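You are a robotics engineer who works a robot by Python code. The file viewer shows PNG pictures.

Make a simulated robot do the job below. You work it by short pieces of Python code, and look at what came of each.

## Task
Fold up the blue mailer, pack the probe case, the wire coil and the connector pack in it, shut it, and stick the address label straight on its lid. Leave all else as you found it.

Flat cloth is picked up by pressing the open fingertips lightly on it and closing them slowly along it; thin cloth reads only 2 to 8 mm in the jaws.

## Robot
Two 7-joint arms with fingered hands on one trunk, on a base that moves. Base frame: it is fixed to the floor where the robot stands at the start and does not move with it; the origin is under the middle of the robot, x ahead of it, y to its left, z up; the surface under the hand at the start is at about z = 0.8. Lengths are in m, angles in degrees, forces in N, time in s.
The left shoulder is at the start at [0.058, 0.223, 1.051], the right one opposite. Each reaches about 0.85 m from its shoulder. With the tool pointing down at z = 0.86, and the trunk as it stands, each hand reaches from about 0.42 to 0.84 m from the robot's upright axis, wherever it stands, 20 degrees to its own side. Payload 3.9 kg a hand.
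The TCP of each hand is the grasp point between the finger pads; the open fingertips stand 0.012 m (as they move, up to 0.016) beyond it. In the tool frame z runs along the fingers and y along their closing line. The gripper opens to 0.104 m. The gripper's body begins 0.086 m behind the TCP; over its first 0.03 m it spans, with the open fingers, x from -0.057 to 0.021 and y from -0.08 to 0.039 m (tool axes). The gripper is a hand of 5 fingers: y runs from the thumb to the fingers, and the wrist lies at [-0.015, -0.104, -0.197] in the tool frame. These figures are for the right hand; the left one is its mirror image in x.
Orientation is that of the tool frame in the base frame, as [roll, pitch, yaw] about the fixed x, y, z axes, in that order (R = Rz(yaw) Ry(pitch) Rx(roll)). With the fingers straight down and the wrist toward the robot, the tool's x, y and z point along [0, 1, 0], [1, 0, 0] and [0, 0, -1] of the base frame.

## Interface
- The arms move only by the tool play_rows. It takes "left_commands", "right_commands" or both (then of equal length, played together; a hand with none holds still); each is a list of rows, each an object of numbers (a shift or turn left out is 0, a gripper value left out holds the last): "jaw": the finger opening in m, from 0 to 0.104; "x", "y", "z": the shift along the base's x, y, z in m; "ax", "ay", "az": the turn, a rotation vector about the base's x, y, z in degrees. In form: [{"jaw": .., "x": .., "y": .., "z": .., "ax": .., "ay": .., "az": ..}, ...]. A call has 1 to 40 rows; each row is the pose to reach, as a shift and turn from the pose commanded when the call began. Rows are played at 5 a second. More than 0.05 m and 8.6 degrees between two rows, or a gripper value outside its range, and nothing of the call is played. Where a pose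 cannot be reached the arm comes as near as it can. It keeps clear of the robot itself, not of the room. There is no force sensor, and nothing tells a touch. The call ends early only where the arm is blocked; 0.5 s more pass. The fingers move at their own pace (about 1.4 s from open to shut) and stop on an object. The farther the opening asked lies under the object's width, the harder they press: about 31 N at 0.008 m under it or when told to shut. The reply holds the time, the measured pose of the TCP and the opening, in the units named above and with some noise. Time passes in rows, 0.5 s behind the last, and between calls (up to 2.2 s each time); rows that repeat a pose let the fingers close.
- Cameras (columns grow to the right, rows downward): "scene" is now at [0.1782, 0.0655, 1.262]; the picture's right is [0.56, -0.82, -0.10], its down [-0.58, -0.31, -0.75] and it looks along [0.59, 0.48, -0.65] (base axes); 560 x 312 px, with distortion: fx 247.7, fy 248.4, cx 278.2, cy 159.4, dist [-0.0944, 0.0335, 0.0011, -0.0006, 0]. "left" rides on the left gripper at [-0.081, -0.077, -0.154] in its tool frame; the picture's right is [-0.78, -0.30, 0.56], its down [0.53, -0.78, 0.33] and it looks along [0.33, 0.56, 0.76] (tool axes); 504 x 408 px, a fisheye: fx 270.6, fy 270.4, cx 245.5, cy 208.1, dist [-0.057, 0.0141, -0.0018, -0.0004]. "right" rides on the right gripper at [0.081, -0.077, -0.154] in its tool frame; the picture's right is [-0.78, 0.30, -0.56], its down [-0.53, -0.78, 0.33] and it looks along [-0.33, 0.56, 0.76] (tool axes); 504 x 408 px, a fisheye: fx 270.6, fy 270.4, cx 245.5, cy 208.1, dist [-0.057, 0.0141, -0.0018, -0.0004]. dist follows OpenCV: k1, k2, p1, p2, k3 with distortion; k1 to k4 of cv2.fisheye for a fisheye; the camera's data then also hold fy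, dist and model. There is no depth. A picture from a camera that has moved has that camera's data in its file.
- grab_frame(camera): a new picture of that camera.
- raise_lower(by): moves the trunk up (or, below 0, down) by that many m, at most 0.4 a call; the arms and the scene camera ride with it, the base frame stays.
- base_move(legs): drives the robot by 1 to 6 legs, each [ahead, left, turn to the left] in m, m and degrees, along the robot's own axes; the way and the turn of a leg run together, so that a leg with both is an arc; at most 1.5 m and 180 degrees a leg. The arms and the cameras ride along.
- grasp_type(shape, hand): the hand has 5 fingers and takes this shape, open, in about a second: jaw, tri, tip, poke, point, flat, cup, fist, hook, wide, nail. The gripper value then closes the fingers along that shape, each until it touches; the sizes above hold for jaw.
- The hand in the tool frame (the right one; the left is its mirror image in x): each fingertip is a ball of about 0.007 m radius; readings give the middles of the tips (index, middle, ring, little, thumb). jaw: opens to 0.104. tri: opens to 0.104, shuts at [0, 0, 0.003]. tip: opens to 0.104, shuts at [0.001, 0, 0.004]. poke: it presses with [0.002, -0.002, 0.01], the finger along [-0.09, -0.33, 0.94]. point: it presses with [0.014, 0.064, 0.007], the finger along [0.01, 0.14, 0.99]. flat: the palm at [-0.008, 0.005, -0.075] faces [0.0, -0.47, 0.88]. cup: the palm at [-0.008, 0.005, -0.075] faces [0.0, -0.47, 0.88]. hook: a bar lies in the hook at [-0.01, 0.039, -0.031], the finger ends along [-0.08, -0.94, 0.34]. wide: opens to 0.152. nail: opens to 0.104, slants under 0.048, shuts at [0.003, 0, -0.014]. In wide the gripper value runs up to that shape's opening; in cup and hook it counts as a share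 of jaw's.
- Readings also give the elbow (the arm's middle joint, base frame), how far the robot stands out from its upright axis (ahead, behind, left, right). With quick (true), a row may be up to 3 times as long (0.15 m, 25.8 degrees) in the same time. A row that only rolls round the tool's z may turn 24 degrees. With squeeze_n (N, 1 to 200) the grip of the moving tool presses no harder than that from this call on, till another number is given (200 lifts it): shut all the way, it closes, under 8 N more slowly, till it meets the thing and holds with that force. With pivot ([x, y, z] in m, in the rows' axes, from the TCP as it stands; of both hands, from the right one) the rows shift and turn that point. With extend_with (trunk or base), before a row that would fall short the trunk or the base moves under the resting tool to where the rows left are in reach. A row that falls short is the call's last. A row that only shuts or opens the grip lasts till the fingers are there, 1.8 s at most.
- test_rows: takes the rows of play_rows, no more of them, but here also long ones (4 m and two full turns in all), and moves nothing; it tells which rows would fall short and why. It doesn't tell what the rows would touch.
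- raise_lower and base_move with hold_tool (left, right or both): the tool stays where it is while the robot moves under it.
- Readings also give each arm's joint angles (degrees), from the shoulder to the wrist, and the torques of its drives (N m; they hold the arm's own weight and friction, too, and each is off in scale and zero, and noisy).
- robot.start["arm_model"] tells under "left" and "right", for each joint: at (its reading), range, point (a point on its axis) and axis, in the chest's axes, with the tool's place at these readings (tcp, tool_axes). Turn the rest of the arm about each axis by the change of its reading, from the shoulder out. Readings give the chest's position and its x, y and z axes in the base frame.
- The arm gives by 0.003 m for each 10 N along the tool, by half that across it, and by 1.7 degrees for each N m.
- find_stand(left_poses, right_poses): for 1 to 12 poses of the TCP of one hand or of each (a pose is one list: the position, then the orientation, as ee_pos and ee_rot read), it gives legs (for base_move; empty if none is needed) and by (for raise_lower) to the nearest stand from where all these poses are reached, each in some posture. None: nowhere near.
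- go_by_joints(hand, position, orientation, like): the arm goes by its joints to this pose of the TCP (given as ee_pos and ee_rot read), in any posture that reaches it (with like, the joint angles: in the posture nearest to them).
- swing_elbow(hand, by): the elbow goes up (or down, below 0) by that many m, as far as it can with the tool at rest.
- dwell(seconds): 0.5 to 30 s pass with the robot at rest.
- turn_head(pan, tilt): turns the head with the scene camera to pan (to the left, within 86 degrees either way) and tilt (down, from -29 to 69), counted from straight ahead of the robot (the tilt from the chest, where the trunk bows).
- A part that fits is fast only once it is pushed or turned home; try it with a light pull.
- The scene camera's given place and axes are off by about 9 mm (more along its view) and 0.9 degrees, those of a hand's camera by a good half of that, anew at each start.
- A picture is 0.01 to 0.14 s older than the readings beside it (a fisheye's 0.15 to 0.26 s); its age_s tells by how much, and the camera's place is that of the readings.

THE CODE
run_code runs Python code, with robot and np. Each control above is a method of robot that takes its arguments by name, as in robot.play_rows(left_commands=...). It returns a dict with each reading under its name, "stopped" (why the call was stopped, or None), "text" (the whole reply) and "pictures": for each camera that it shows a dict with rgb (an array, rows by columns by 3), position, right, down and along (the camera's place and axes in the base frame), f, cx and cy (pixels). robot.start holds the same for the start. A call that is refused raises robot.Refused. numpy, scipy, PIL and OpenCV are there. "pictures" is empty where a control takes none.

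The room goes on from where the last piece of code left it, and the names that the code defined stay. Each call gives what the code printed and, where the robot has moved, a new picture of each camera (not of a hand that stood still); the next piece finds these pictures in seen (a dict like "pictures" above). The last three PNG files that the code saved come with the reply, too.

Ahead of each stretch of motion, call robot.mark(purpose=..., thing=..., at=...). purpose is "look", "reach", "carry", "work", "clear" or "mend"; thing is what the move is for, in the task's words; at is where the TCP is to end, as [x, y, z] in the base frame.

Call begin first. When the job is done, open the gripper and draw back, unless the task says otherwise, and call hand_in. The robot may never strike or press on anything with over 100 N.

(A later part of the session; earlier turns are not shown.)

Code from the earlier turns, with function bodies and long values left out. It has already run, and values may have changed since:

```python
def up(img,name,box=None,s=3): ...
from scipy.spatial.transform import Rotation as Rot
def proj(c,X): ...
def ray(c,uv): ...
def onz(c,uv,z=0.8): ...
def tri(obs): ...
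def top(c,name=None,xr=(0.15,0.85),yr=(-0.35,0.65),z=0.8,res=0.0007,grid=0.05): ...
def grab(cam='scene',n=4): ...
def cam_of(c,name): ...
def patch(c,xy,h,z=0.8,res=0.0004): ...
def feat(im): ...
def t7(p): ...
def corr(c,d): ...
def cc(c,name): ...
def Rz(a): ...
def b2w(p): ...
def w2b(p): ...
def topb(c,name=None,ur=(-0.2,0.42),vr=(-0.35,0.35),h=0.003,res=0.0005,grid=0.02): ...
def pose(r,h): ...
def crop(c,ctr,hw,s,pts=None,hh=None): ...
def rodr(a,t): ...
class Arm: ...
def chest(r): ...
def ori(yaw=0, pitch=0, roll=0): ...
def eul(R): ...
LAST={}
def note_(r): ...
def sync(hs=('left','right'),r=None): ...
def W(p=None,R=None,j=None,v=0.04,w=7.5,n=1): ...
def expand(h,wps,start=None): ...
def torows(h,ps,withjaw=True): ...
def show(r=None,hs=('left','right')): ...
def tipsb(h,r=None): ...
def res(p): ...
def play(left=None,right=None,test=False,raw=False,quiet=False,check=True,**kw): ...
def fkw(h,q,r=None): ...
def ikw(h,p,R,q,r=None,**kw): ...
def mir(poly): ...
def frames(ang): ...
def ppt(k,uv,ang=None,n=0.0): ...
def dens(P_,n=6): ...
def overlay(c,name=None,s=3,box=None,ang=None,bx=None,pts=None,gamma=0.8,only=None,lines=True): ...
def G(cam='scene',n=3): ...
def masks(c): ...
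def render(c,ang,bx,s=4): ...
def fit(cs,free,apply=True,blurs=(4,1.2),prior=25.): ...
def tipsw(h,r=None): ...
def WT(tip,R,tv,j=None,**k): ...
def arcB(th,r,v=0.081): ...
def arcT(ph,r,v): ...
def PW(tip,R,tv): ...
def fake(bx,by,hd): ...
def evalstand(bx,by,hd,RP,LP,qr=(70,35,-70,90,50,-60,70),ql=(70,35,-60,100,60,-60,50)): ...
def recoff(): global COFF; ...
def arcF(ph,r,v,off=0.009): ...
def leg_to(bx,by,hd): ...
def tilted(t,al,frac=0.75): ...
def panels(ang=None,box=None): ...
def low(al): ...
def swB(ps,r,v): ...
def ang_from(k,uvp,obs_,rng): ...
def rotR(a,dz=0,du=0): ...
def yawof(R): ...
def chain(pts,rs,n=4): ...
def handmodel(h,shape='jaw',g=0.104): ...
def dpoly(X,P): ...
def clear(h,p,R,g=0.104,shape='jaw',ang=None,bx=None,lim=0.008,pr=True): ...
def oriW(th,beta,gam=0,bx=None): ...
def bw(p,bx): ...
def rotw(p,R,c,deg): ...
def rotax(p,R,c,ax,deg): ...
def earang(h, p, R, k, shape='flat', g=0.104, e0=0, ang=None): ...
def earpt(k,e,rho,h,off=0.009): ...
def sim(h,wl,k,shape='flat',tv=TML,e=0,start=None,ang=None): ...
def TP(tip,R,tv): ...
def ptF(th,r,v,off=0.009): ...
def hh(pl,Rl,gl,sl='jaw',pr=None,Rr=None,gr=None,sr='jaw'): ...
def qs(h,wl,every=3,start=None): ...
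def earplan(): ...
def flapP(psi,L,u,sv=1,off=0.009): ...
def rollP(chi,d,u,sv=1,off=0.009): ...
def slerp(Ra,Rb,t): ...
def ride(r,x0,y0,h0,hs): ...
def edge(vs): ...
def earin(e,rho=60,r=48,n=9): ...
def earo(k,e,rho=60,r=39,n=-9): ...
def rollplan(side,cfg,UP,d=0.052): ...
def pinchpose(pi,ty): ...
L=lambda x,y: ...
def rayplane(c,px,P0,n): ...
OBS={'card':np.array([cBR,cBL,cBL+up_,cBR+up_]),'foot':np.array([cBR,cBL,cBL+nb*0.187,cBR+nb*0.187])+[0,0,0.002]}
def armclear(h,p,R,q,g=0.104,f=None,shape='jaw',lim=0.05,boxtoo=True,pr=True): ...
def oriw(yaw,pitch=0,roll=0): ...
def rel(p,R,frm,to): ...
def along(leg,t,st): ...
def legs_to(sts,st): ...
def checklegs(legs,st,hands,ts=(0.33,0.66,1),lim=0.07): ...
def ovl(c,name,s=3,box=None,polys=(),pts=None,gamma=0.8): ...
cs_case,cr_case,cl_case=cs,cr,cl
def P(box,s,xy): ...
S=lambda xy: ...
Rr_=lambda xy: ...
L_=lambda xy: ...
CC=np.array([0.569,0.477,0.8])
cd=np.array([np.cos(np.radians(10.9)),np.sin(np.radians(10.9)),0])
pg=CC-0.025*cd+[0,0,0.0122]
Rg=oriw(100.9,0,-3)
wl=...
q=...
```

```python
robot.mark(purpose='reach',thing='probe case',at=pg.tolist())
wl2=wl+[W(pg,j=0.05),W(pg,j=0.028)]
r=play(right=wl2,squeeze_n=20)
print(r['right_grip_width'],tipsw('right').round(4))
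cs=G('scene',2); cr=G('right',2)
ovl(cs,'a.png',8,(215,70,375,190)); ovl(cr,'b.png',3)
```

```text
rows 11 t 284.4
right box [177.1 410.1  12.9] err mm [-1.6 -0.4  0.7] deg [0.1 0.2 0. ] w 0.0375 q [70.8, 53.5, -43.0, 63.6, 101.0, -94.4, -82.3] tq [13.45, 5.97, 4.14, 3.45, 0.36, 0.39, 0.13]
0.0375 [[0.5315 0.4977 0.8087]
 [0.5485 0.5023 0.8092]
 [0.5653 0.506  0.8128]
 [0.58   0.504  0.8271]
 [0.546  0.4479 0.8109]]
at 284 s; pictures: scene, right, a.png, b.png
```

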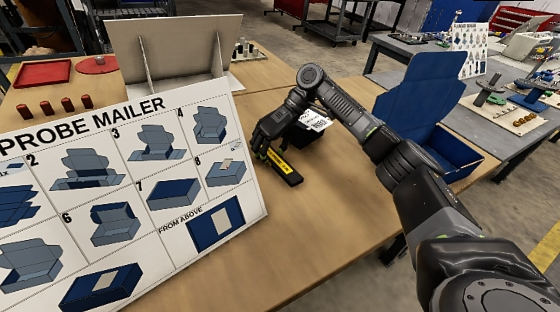

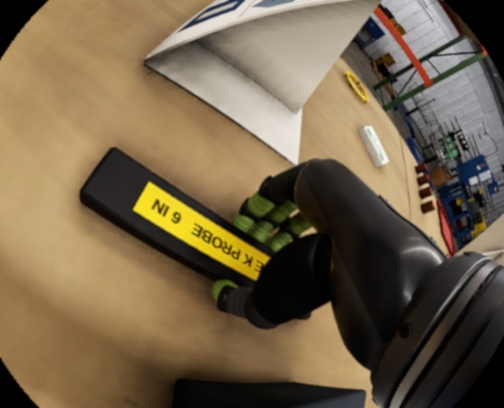

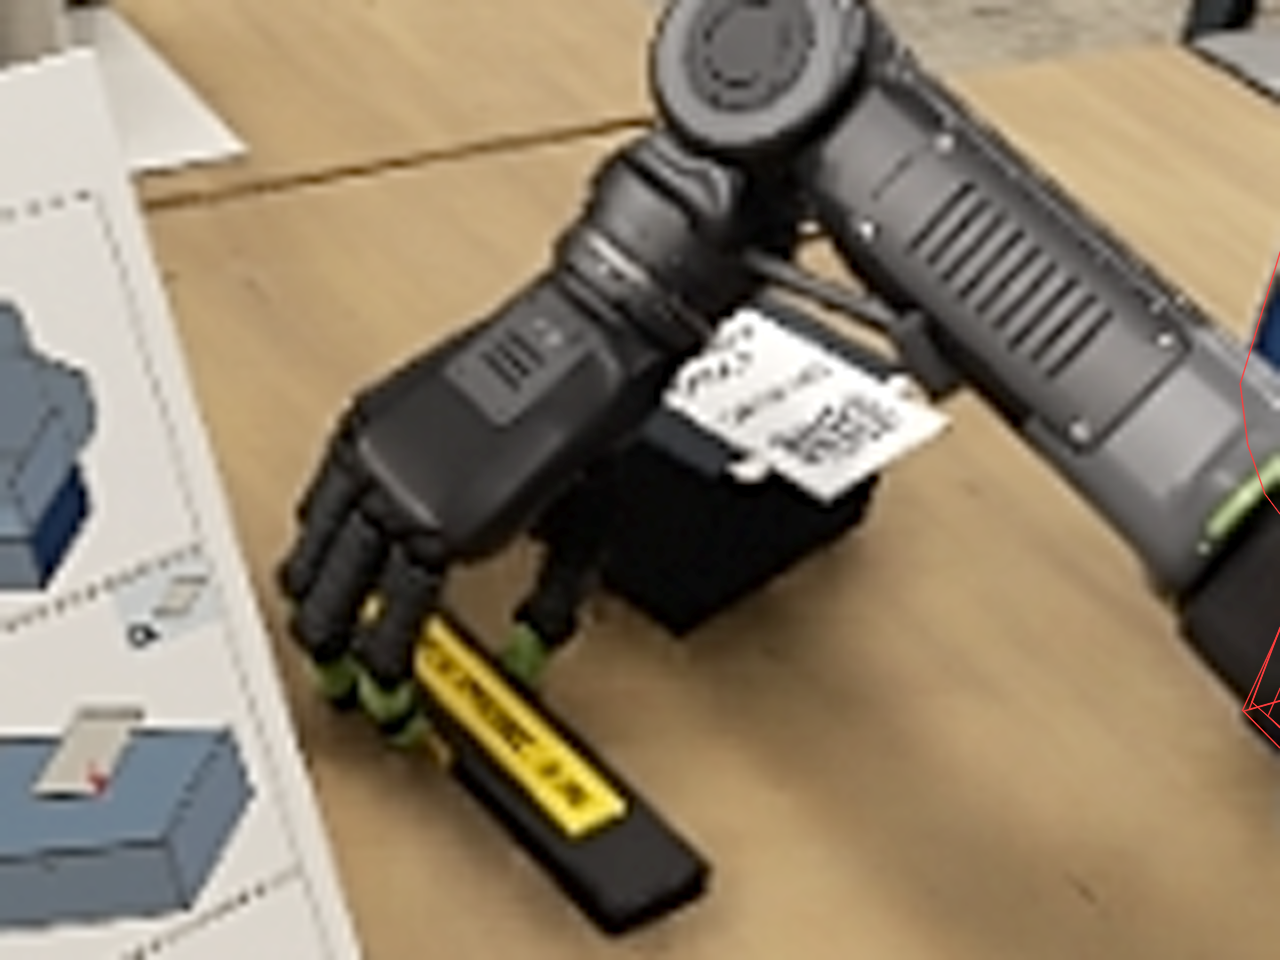

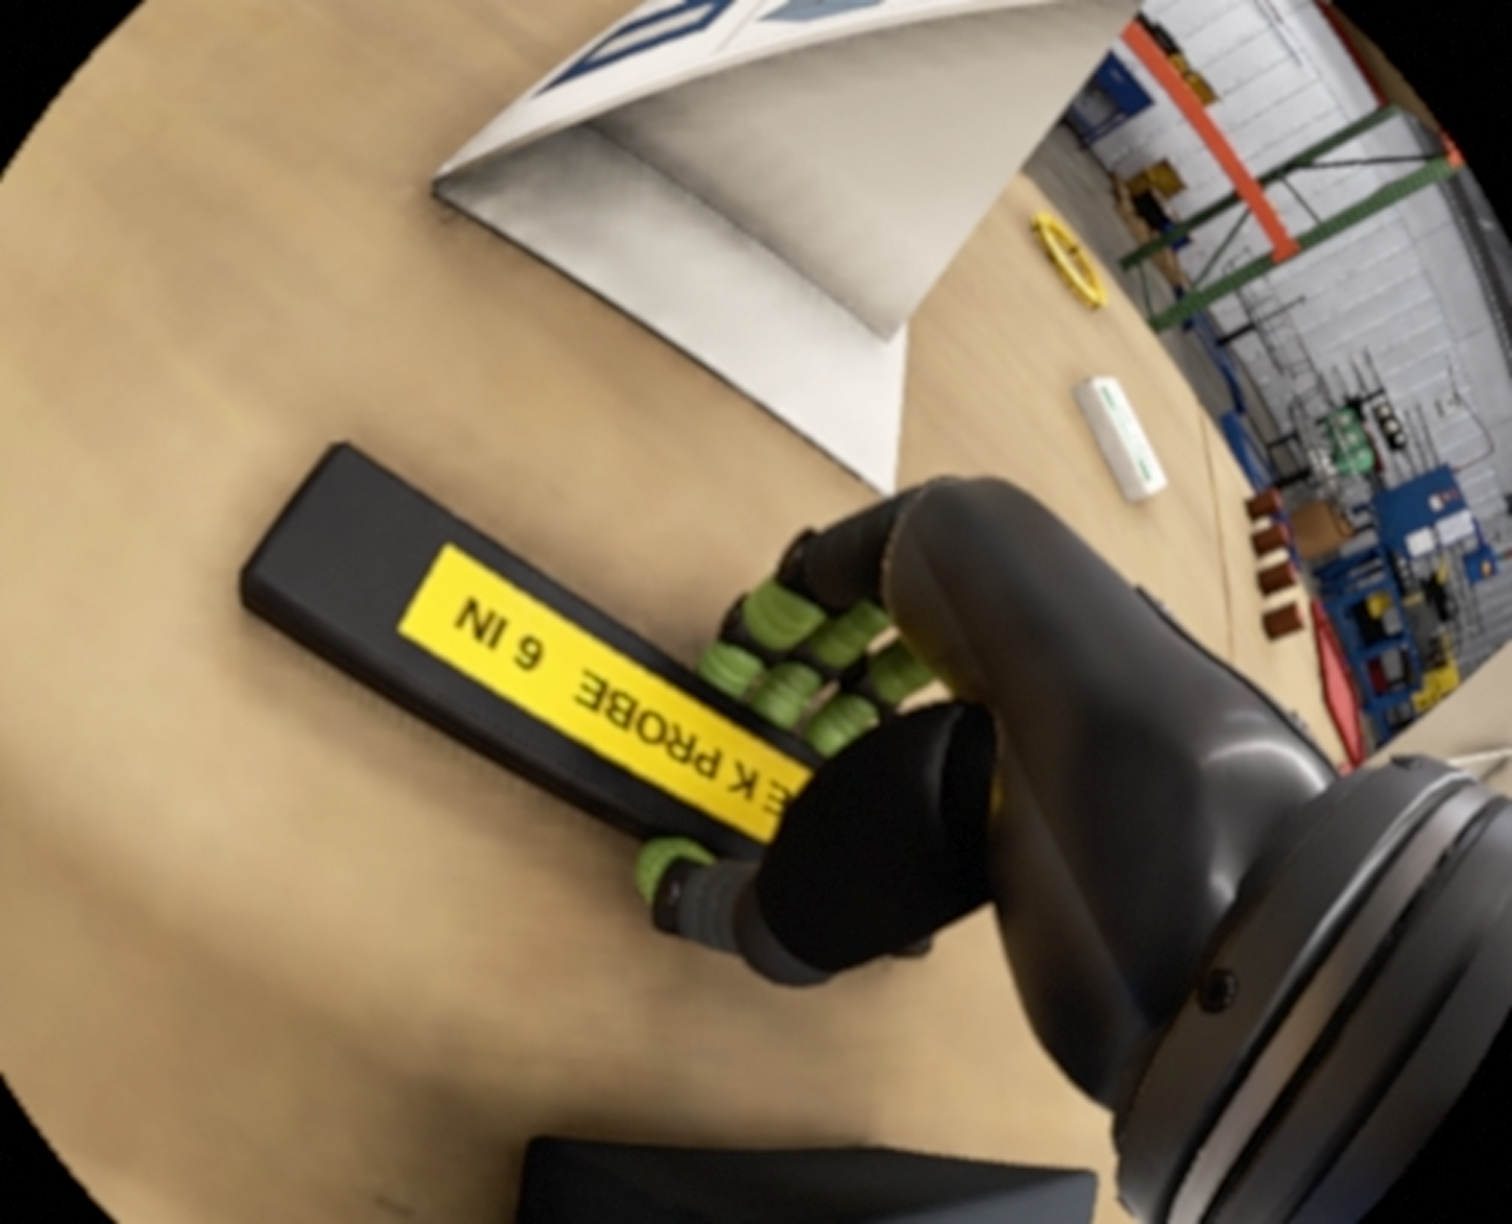

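```python
cr_case2=cr
p0,R0=pose(LAST,'right'); cn=np.cross([0,0,1],cd)
pts=np.array([CC+a*cd+b*cn+[0,0,0.006] for a in np.linspace(-0.09,0.09,13) for b in (-0.013,0.013)])
LOAD={'right':np.c_[(pts-p0)@R0,np.full(len(pts),0.008)]}
def loadclear(h,p,R,lim=0.04):
    S_=LOAD[h]; X=S_[:,:3]@R.T+p; O=dict(OBS); O.update(panels()); o={}
    for n_,P_ in O.items():
        d=(dpoly(X,P_)-S_[:,3]).min()
        if d<lim: o[n_]=round(float(d),3)
    return o
pp=b2w([-0.012,0.025,0.0122+0.003]); Rp=ori(0,0,-3)
wl=[W(pg+[-0.002,0,0.025],v=0.0125),W(pg+[-0.03,-0.005,0.085],oriw(92,0,-3),v=0.035),W([0.43,0.43,0.945],oriw(58,0,-3)),W([0.37,0.33,0.945],oriw(22,0,-3)),W(b2w([-0.015,0.15,0.135]),ori(3,0,-3)),W(b2w([-0.012,0.04,0.115]),Rp)]
wl_b=[W(b2w([-0.012,0.025,0.08]),v=0.03),W(pp+[0,0,0.012],v=0.025),W(pp,v=0.008)]
q=np.array(LAST['right_joint angles'])
for i,(p,R,j) in enumerate(expand('right',wl+wl_b)):
    q=armclear('right',p,R,q,0.038,pr=(i%2==0),lim=0.03)
    o=loadclear('right',p,R)
    if o: print('   load',i,o)
_=play(right=wl+wl_b,test=True)
```

```text
right [ 80.  57. -59.  63. 110. -91. -83.] e0.000 elbow [0.27 0.3  0.98] {}
right [ 82.  57. -60.  64. 110. -92. -81.] e0.000 elbow [0.28 0.3  0.99] {}
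right [ 85.  65. -58.  77. 112. -90. -65.] e0.000 elbow [0.25 0.27 1.01] {}
   load 4 {'dispT': 0.039, 'disp3': 0.039}
   load 5 {'dispT': 0.03, 'disp3': 0.03}
right [ 80.  75. -51.  91. 111. -83. -49.] e0.000 elbow [0.2  0.24 1.01] {}
   load 6 {'dispT': 0.026, 'disp3': 0.026}
   load 7 {'dispT': 0.029, 'disp0': 0.036, 'disp3': 0.029}
right [ 64.  84. -34. 103. 108. -78. -33.] e0.000 elbow [0.16 0.21 1.02] {}
   load 8 {'dispT': 0.036, 'disp0': 0.036, 'disp3': 0.036}
right [ 58.  99. -34. 111. 111. -66. -23.] e0.000 elbow [0.09 0.19 1.08] {}
right [ 73. 108. -50. 116. 107. -63. -12.] e0.000 elbow [0.04 0.19 1.09] {}
   load 12 {'wL': 0.017}
   load 13 {'wL': 0.009}
right [ 82. 115. -58. 120. 101. -63.  -0.] e0.000 elbow [-0.01  0.19  1.08] {}
   load 14 {'wL': 0.03}
right [ 85. 120. -63. 115. 100. -62.  -1.] e0.000 elbow [-0.03  0.2   1.08] {}
right [ 85. 122. -66. 109.  98. -61.  -2.] e0.000 elbow [-0.05  0.2   1.09] {}
   load 19 {'eFL': 0.039, 'oL': 0.035, 'sL': 0.035, 'iL': 0.035}
right [ 86. 120. -70.  95. 102. -61. -14.] e0.000 elbow [-0.04  0.2   1.08] {}
   load 20 {'eFL': 0.032, 'oL': 0.028, 'sL': 0.028, 'iL': 0.028}
   load 21 {'eFL': 0.034, 'oL': 0.032, 'sL': 0.028, 'iL': 0.028}
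right [ 87. 118. -75.  86. 105. -58. -22.] e0.000 elbow [-0.02  0.19  1.07] {}
   load 22 {'eFL': 0.028, 'eFR': 0.039, 'eBL': 0.033, 'oL': 0.029, 'sL': 0.023, 'iL': 0.023, 'sR': 0.035, 'iR': 0.035}
   load 23 {'eFL': 0.031, 'eFR': 0.028, 'eBL': 0.033, 'eBR': 0.03, 'oL': 0.035, 'sL': 0.029, 'iL': 0.029, 'oR': 0.031, 'sR': 0.026, 'iR': 0.025}
right [ 86. 118. -81.  84. 108. -52. -25.] e0.000 elbow [-0.02  0.19  1.07] {}
   load 24 {'eFL': 0.031, 'eFR': 0.028, 'eBL': 0.032, 'eBR': 0.029, 'oL': 0.035, 'sL': 0.035, 'iL': 0.029, 'oR': 0.031, 'sR': 0.032, 'iR': 0.025}
   load 25 {'base': 0.028, 'eFL': 0.031, 'eFR': 0.028, 'eBL': 0.032, 'eBR': 0.029, 'oL': 0.035, 'iL': 0.029, 'oR': 0.031, 'iR': 0.025}
right [ 85. 117. -87.  84. 111. -45. -27.] e0.000 elbow [-0.02  0.19  1.07] {'index': ('base', 0.016), 'middle': ('base', 0.016), 'ring': ('base', 0.02), 'thumb': ('base', 0.017)}
   load 26 {'base': 0.011, 'eFL': 0.031, 'eFR': 0.028, 'eBL': 0.032, 'eBR': 0.028, 'oL': 0.035, 'iL': 0.029, 'oR': 0.031, 'iR': 0.025}
   load 27 {'base': 0.005, 'eFL': 0.031, 'eFR': 0.028, 'eBL': 0.031, 'eBR': 0.028, 'oL': 0.035, 'iL': 0.029, 'oR': 0.031, 'iR': 0.025}
right [ 84. 117. -89.  84. 112. -43. -28.] e0.000 elbow [-0.02  0.19  1.07] {'index': ('base', 0.004), 'middle': ('base', 0.004), 'ring': ('base', 0.008), 'little': ('base', 0.025), 'thumb': ('base', 0.005)}
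   load 28 {'base': -0.001, 'eFL': 0.031, 'eFR': 0.028, 'eBL': 0.031, 'eBR': 0.028, 'oL': 0.035, 'iL': 0.029, 'oR': 0.031, 'iR': 0.025}
29 rows: every row is in reach
right fingertips at the last pose, as now bent (base frame): [[0.389, 0.091, 0.812], [0.391, 0.074, 0.813], [0.391, 0.057, 0.817], [0.387, 0.043, 0.83], [0.338, 0.085, 0.813]]
at 284 s; pictures: scene
```

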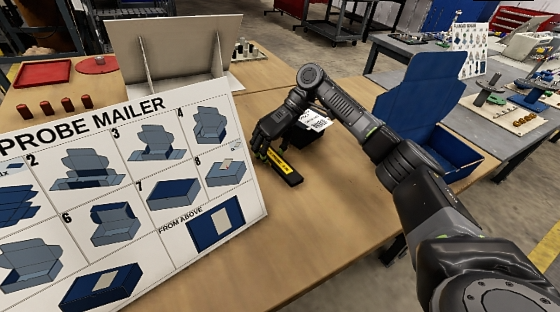

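```python
wl=[W(pg+[-0.002,0,0.025],v=0.0125),W(pg+[-0.03,-0.002,0.105],oriw(96,0,-3),v=0.035),W([0.415,0.45,0.958],oriw(62,0,-3)),W([0.35,0.365,0.955],oriw(20,0,-3)),W(b2w([-0.025,0.17,0.14]),ori(2,0,-3)),W(b2w([-0.014,0.05,0.12]),Rp),W(b2w([-0.012,0.025,0.10]),Rp,v=0.02)]
q=np.array(LAST['right_joint angles']); bad=False
for i,(p,R,j) in enumerate(expand('right',wl)):
    q=armclear('right',p,R,q,0.038,pr=False,lim=0.03)
    o=loadclear('right',p,R,0.03)
    if o: print('   load',i,o); bad|=min(o.values())<0.02
assert not bad
robot.mark(purpose='carry',thing='probe case',at=pp.tolist())
r=play(right=wl)
cs=G('scene',2); cr=G('right',2)
overlay(cs,'a.png',7,(340,30,540,210)); overlay(cr,'b.png',3)
```

```text
load 24 {'sL': 0.028, 'iL': 0.028}
   load 25 {'sL': 0.026, 'iL': 0.026}
   load 26 {'sR': 0.028, 'iR': 0.028}
rows 27 t 291.0
right box [-11.1  25.9 101.7] err mm [0.9 0.9 1.7] deg [-0.1  0.  -0.2] w 0.0365 q [75.3, 119.5, -73.0, 84.9, 114.6, -50.3, -26.1] tq [-0.86, 8.55, 5.76, -1.77, 0.18, 1.05, 0.16]
at 291 s; pictures: scene, right, a.png, b.png
```

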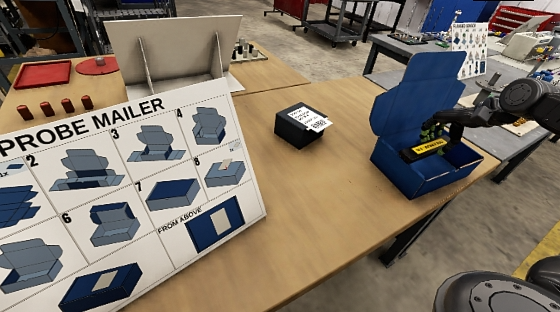

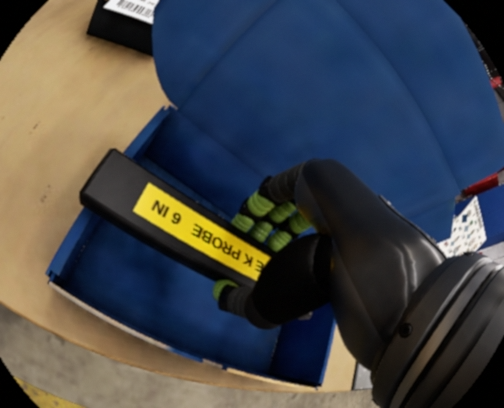

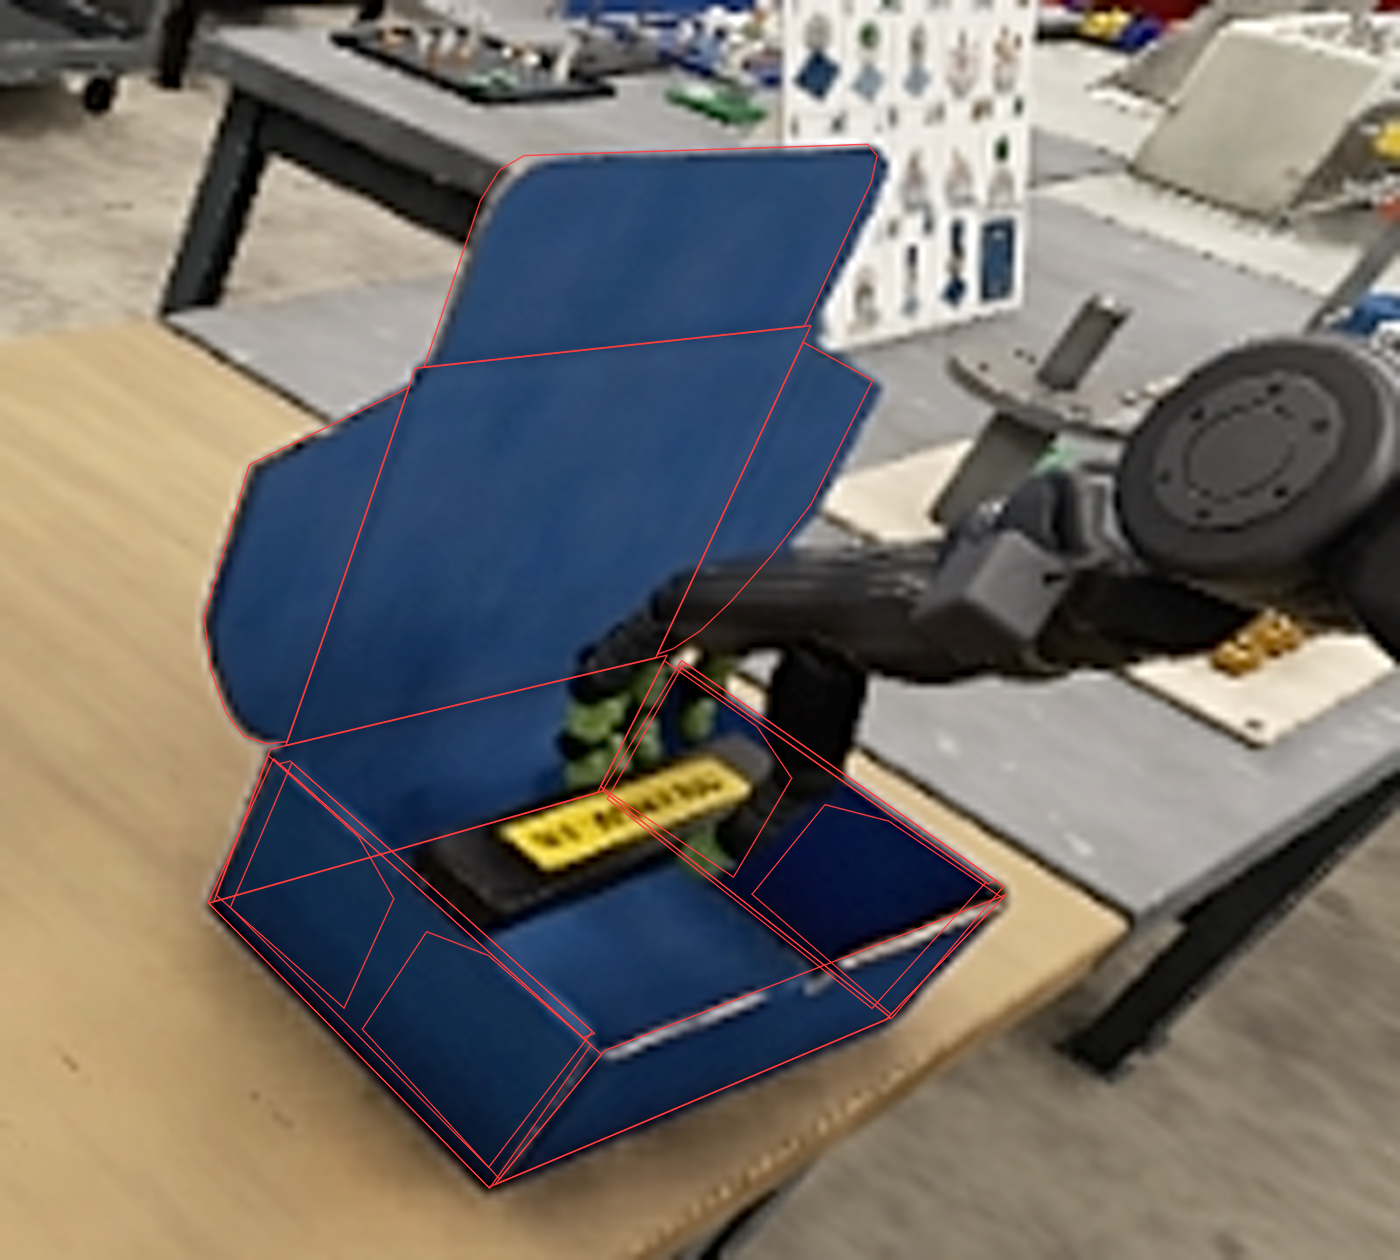

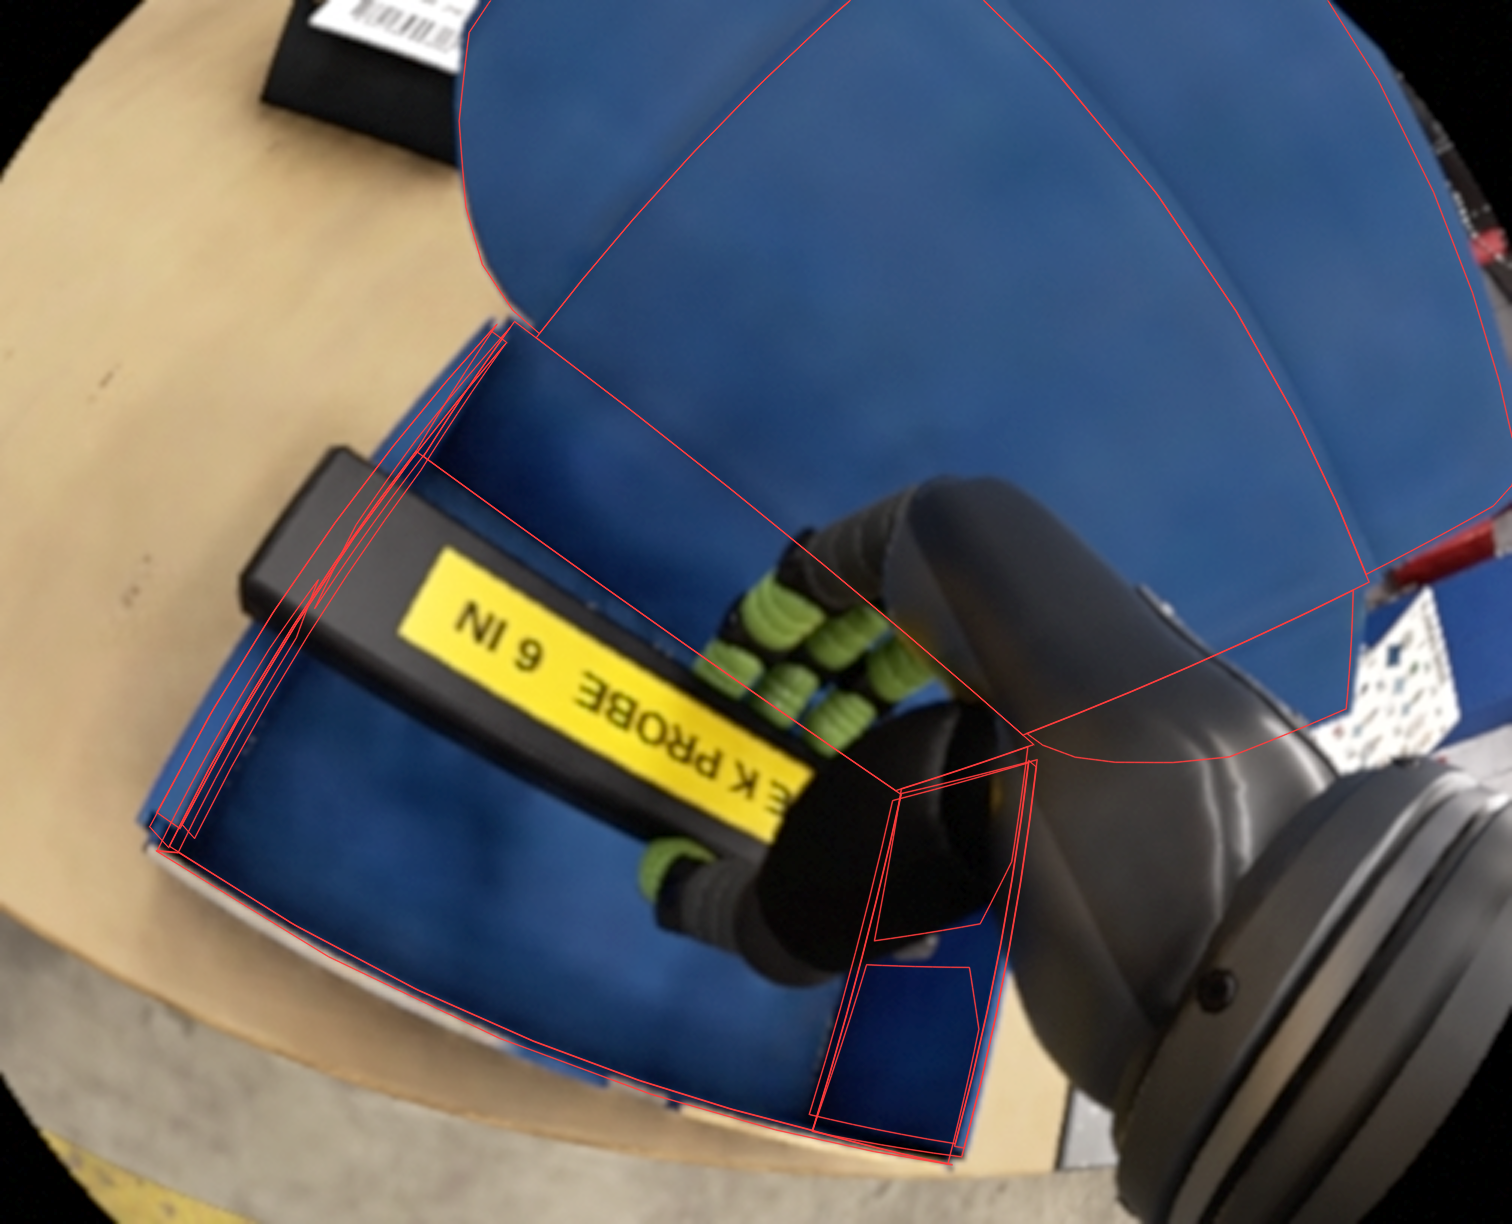

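```python
pp=b2w([-0.018,0.025,0.0145])
robot.mark(purpose='carry',thing='probe case',at=pp.tolist())
wl_b=[W(b2w([-0.014,0.025,0.065]),Rp,v=0.02),W(pp+[0,0,0.012],v=0.022),W(pp,v=0.006)]
r=play(right=wl_b)
st=LAST['robot x, y, heading']
pt,Rt=rel([0.36,-0.25,0.965],oriw(22,15,0),(0,0,0),st)
wl_c=[W(j=0.052),W(j=0.052),W(b2w([-0.014,0.025,0.05]),v=0.02),W(b2w([-0.02,0.04,0.125]),v=0.04),W(b2w([-0.07,0.2,0.16]),oriw(15,8,0)),W(pt,Rt,0.05)]
q=np.array(LAST['right_joint angles'])
for i,(p,R,j) in enumerate(expand('right',wl_c)): q=armclear('right',p,R,q,j,pr=(i%3==0 and i>3),lim=0.05)
q=armclear('right',p,R,q,j,lim=0.09)
robot.mark(purpose='clear',thing='probe case',at=pt.tolist())
r=play(right=wl_c)
print(r['stands out'])
```

```text
rows 6 t 292.7
right box [-14.4  25.3  41.2] err mm [ 3.6  0.3 26.7] deg [-1.7 -2.5 -0.3] w 0.0384 q [78.3, 118.1, -86.4, 85.6, 117.2, -37.3, -31.1] tq [-10.16, -2.47, -9.39, 1.75, -1.22, -4.23, 0.15]
right [ 90. 121. -72.  93. 105. -62. -19.] e0.000 elbow [-0.05  0.2   1.07] {'thumb': ('F', 0.049)}
right [ 96. 130. -71. 112. 109. -62. -16.] e0.000 elbow [-0.1   0.22  1.06] {}
right [ 98. 131. -68. 129. 109. -59.  -7.] e0.000 elbow [-0.11  0.22  1.05] {}
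right [ 94. 122. -62. 143. 102. -53.  12.] e0.000 elbow [-0.06  0.2   1.07] {}
right [ 70. 104. -37. 144.  85. -52.  38.] e0.050 elbow [0.05 0.2  1.09] {}
right [ 69. 104. -36. 144.  85. -51.  38.] e0.050 elbow [0.05 0.2  1.09] {}
19 rows: right hand would fall short: row 17, 18, 19 (row 17: joint 4 at its end (1 is at the shoulder); short by 0.019 m and 1.0 degrees; the last pose is in reach with the trunk moved by -0.1 m; with extend_with the robot looks for a place from which the rows are in reach)
right fingertips at the last pose, as now bent (base frame): [[0.328, 0.586, 0.97], [0.339, 0.573, 0.97], [0.346, 0.557, 0.974], [0.353, 0.543, 0.984], [0.293, 0.553, 0.958]]
Traceback (most recent call last):
  File "code131", line 12, in <module>
    r=play(right=wl_c)
  File "code15", line 13, in play
    raise Exception('not played')
Exception: not played
at 293 s; pictures: scene, right
```

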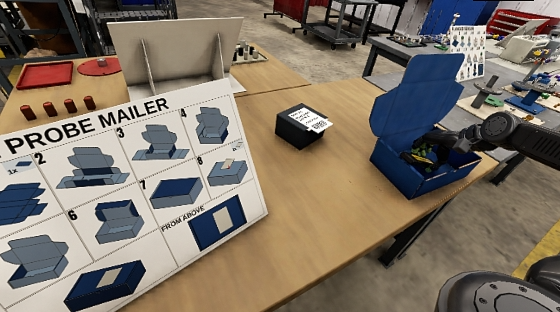

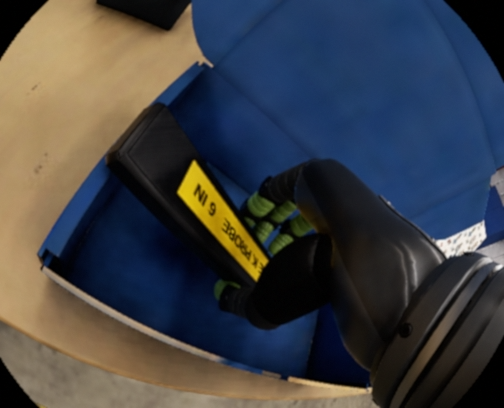

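```python
cr_h=cr; cs_h=cs
cs=G('scene',3); cr=G('right',3)
overlay(cs,'a.png',10,(360,100,500,210),gamma=0.6); overlay(cr,'b.png',3,gamma=0.6)
ovl(cs,'c.png',10,(360,100,500,210),gamma=0.55)
Q=lambda xy:(xy[0]/3-0.5,xy[1]/3-0.5)
for z in (0.812,0.818,0.822):
    print(z,[onz(cr_case2,Q(p),z).round(4) for p in [(345,440),(243,580),(445,545),(398,630)]])
print(tipsb('right'))
```

```text
0.812 [array([[0.428 , 0.4672, 0.812 ]]), array([[0.4363, 0.4283, 0.812 ]]), array([[0.461 , 0.4668, 0.812 ]]), array([[0.4664, 0.4449, 0.812 ]])]
0.818 [array([[0.4297, 0.4637, 0.818 ]]), array([[0.4377, 0.4264, 0.818 ]]), array([[0.4615, 0.4634, 0.818 ]]), array([[0.4666, 0.4424, 0.818 ]])]
0.822 [array([[0.4309, 0.4614, 0.822 ]]), array([[0.4387, 0.4251, 0.822 ]]), array([[0.4618, 0.4611, 0.822 ]]), array([[0.4668, 0.4407, 0.822 ]])]
[[ 0.0115  0.0307  0.0392]
 [ 0.0125  0.0139  0.0411]
 [ 0.0097 -0.0027  0.0467]
 [ 0.0093 -0.0168  0.0579]
 [-0.0376  0.0251  0.0376]]
at 293 s; pictures: a.png, b.png, c.png
```

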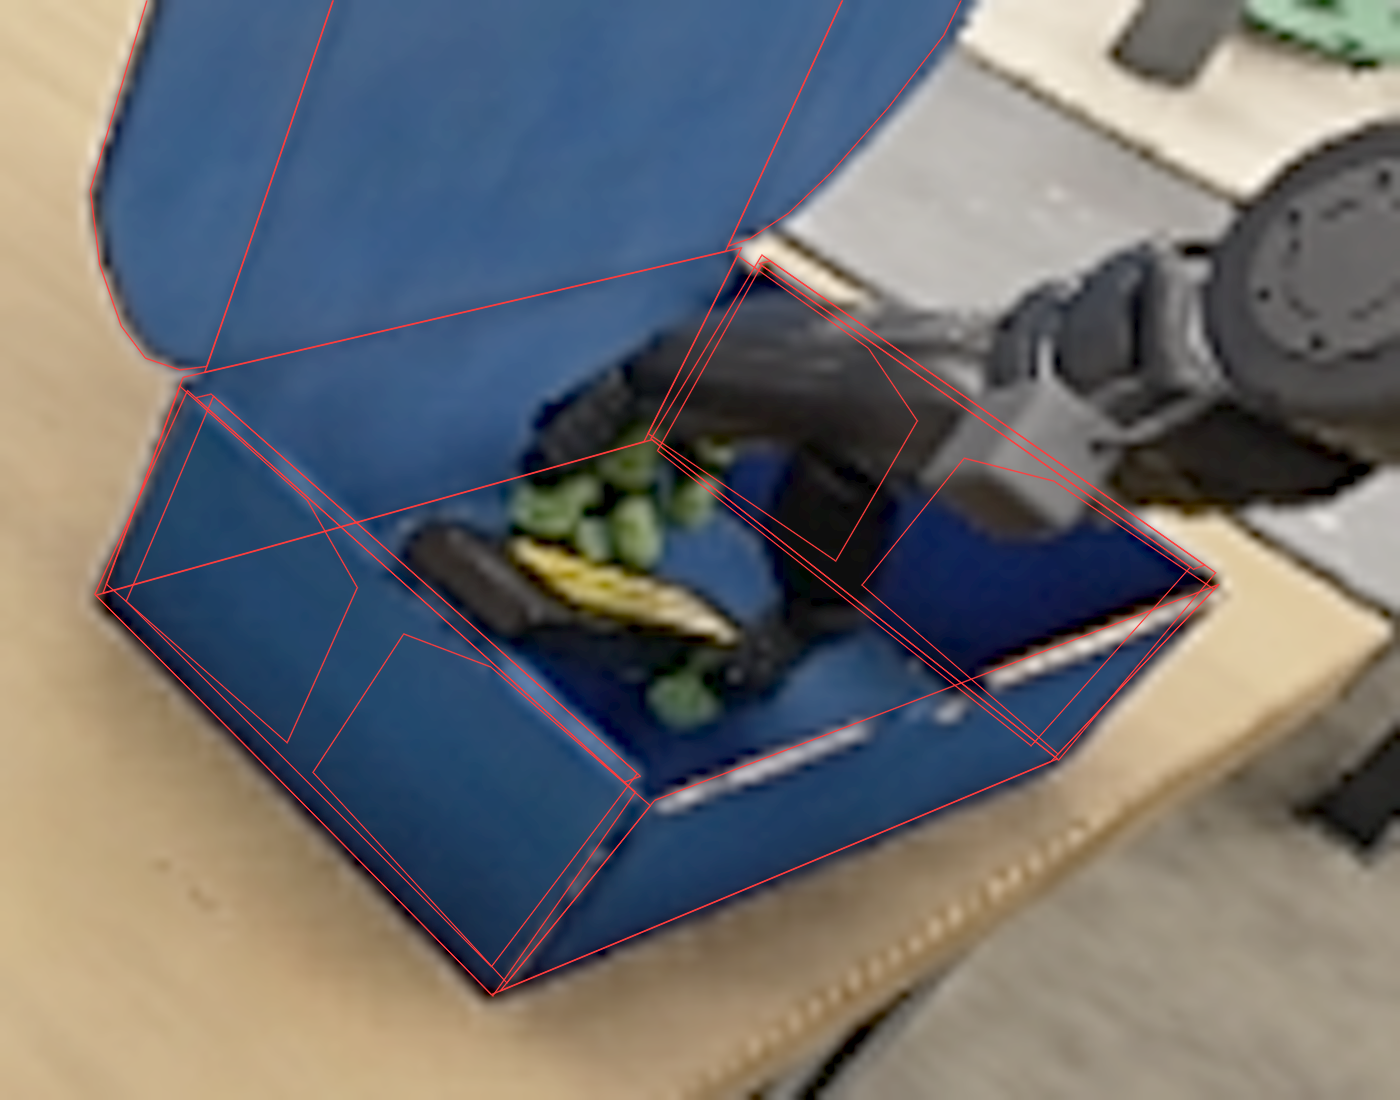

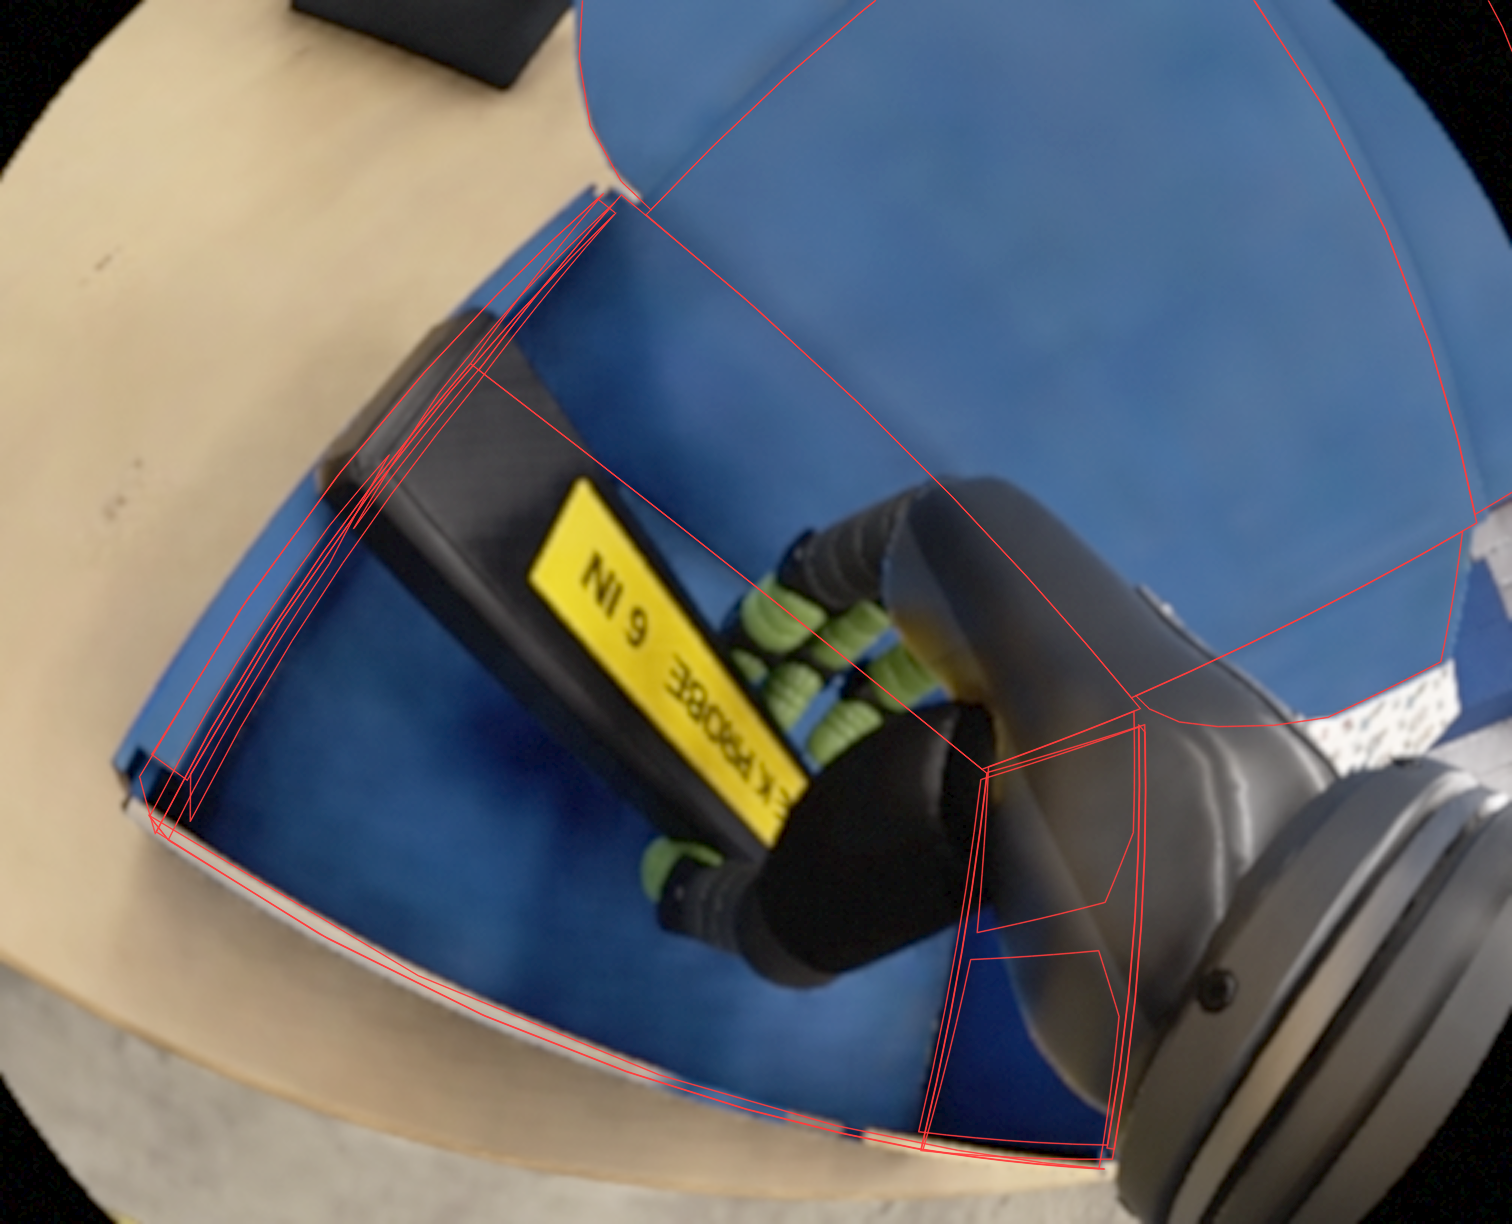

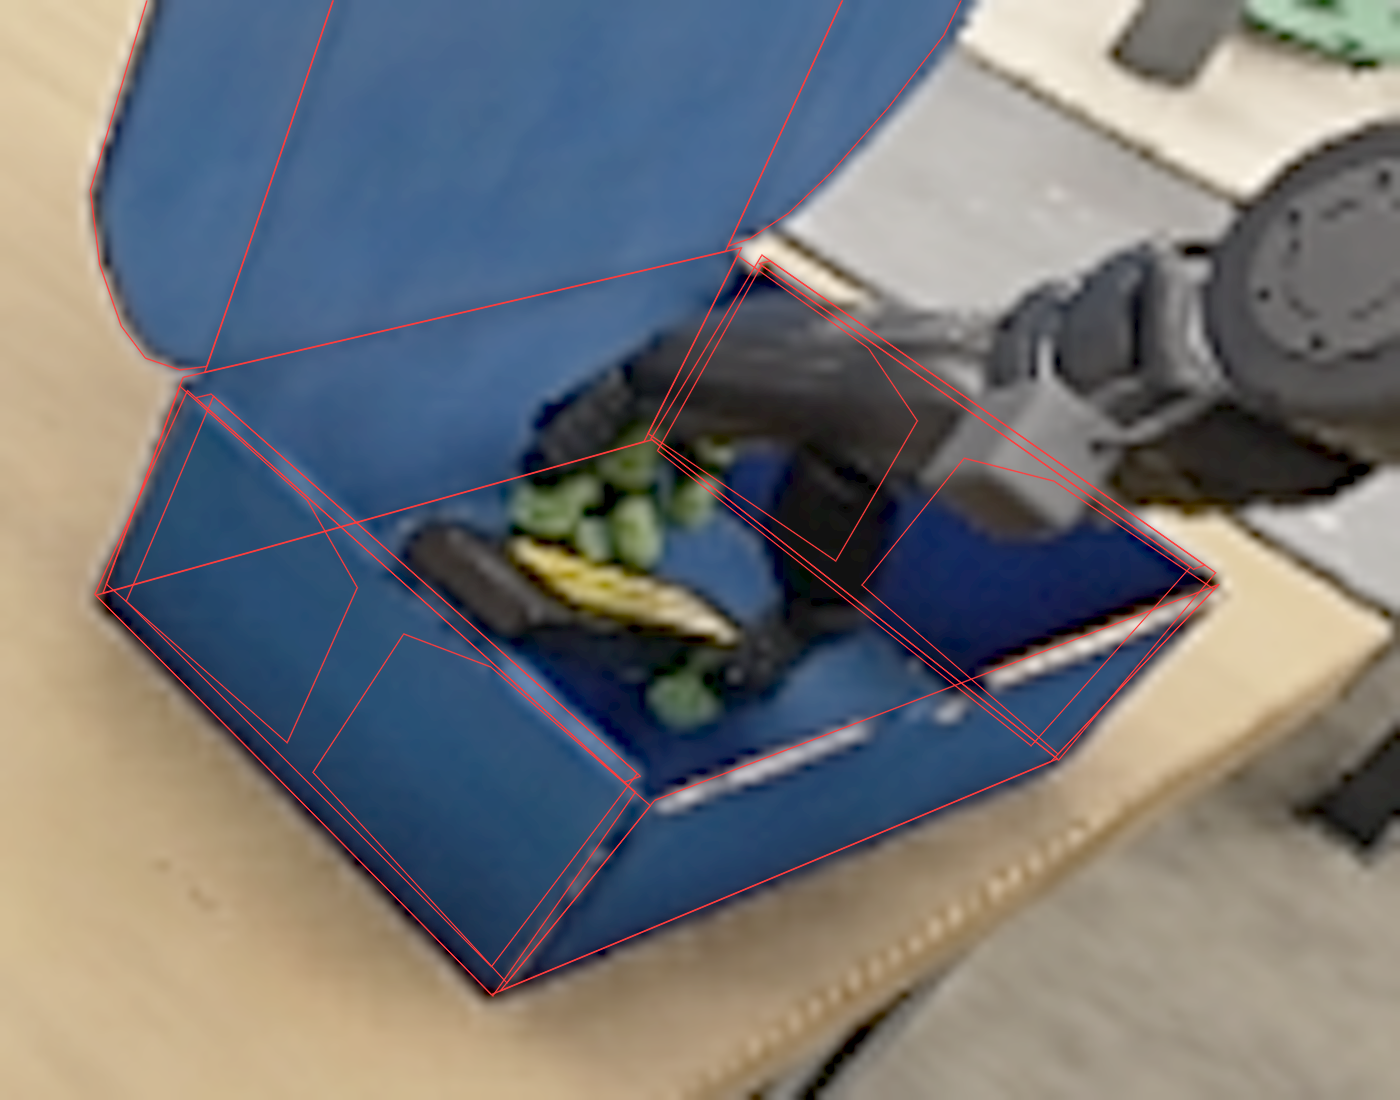

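```python
pm=b2w([-0.018,-0.0195,0.047])
robot.mark(purpose='mend',thing='probe case',at=pm.tolist())
r=play(right=[W(b2w([-0.017,0.025,0.036]),v=0.03),W(b2w([-0.017,0.023,0.047])),W(pm,v=0.022)])
cs=G('scene',3); cr=G('right',3)
overlay(cs,'a.png',10,(360,100,500,210),gamma=0.6); overlay(cr,'b.png',3,gamma=0.6)
```

```text
rows 4 t 294.0
right box [-18.5 -17.1  48.7] err mm [-0.5  2.4  1.7] deg [-0.3  0.  -0.1] w 0.0366 q [80.4, 115.2, -84.1, 74.1, 121.0, -47.3, -38.7] tq [-0.95, 6.68, 6.16, -1.66, 0.26, 1.05, 0.16]
at 294 s; pictures: scene, right, a.png, b.png
```

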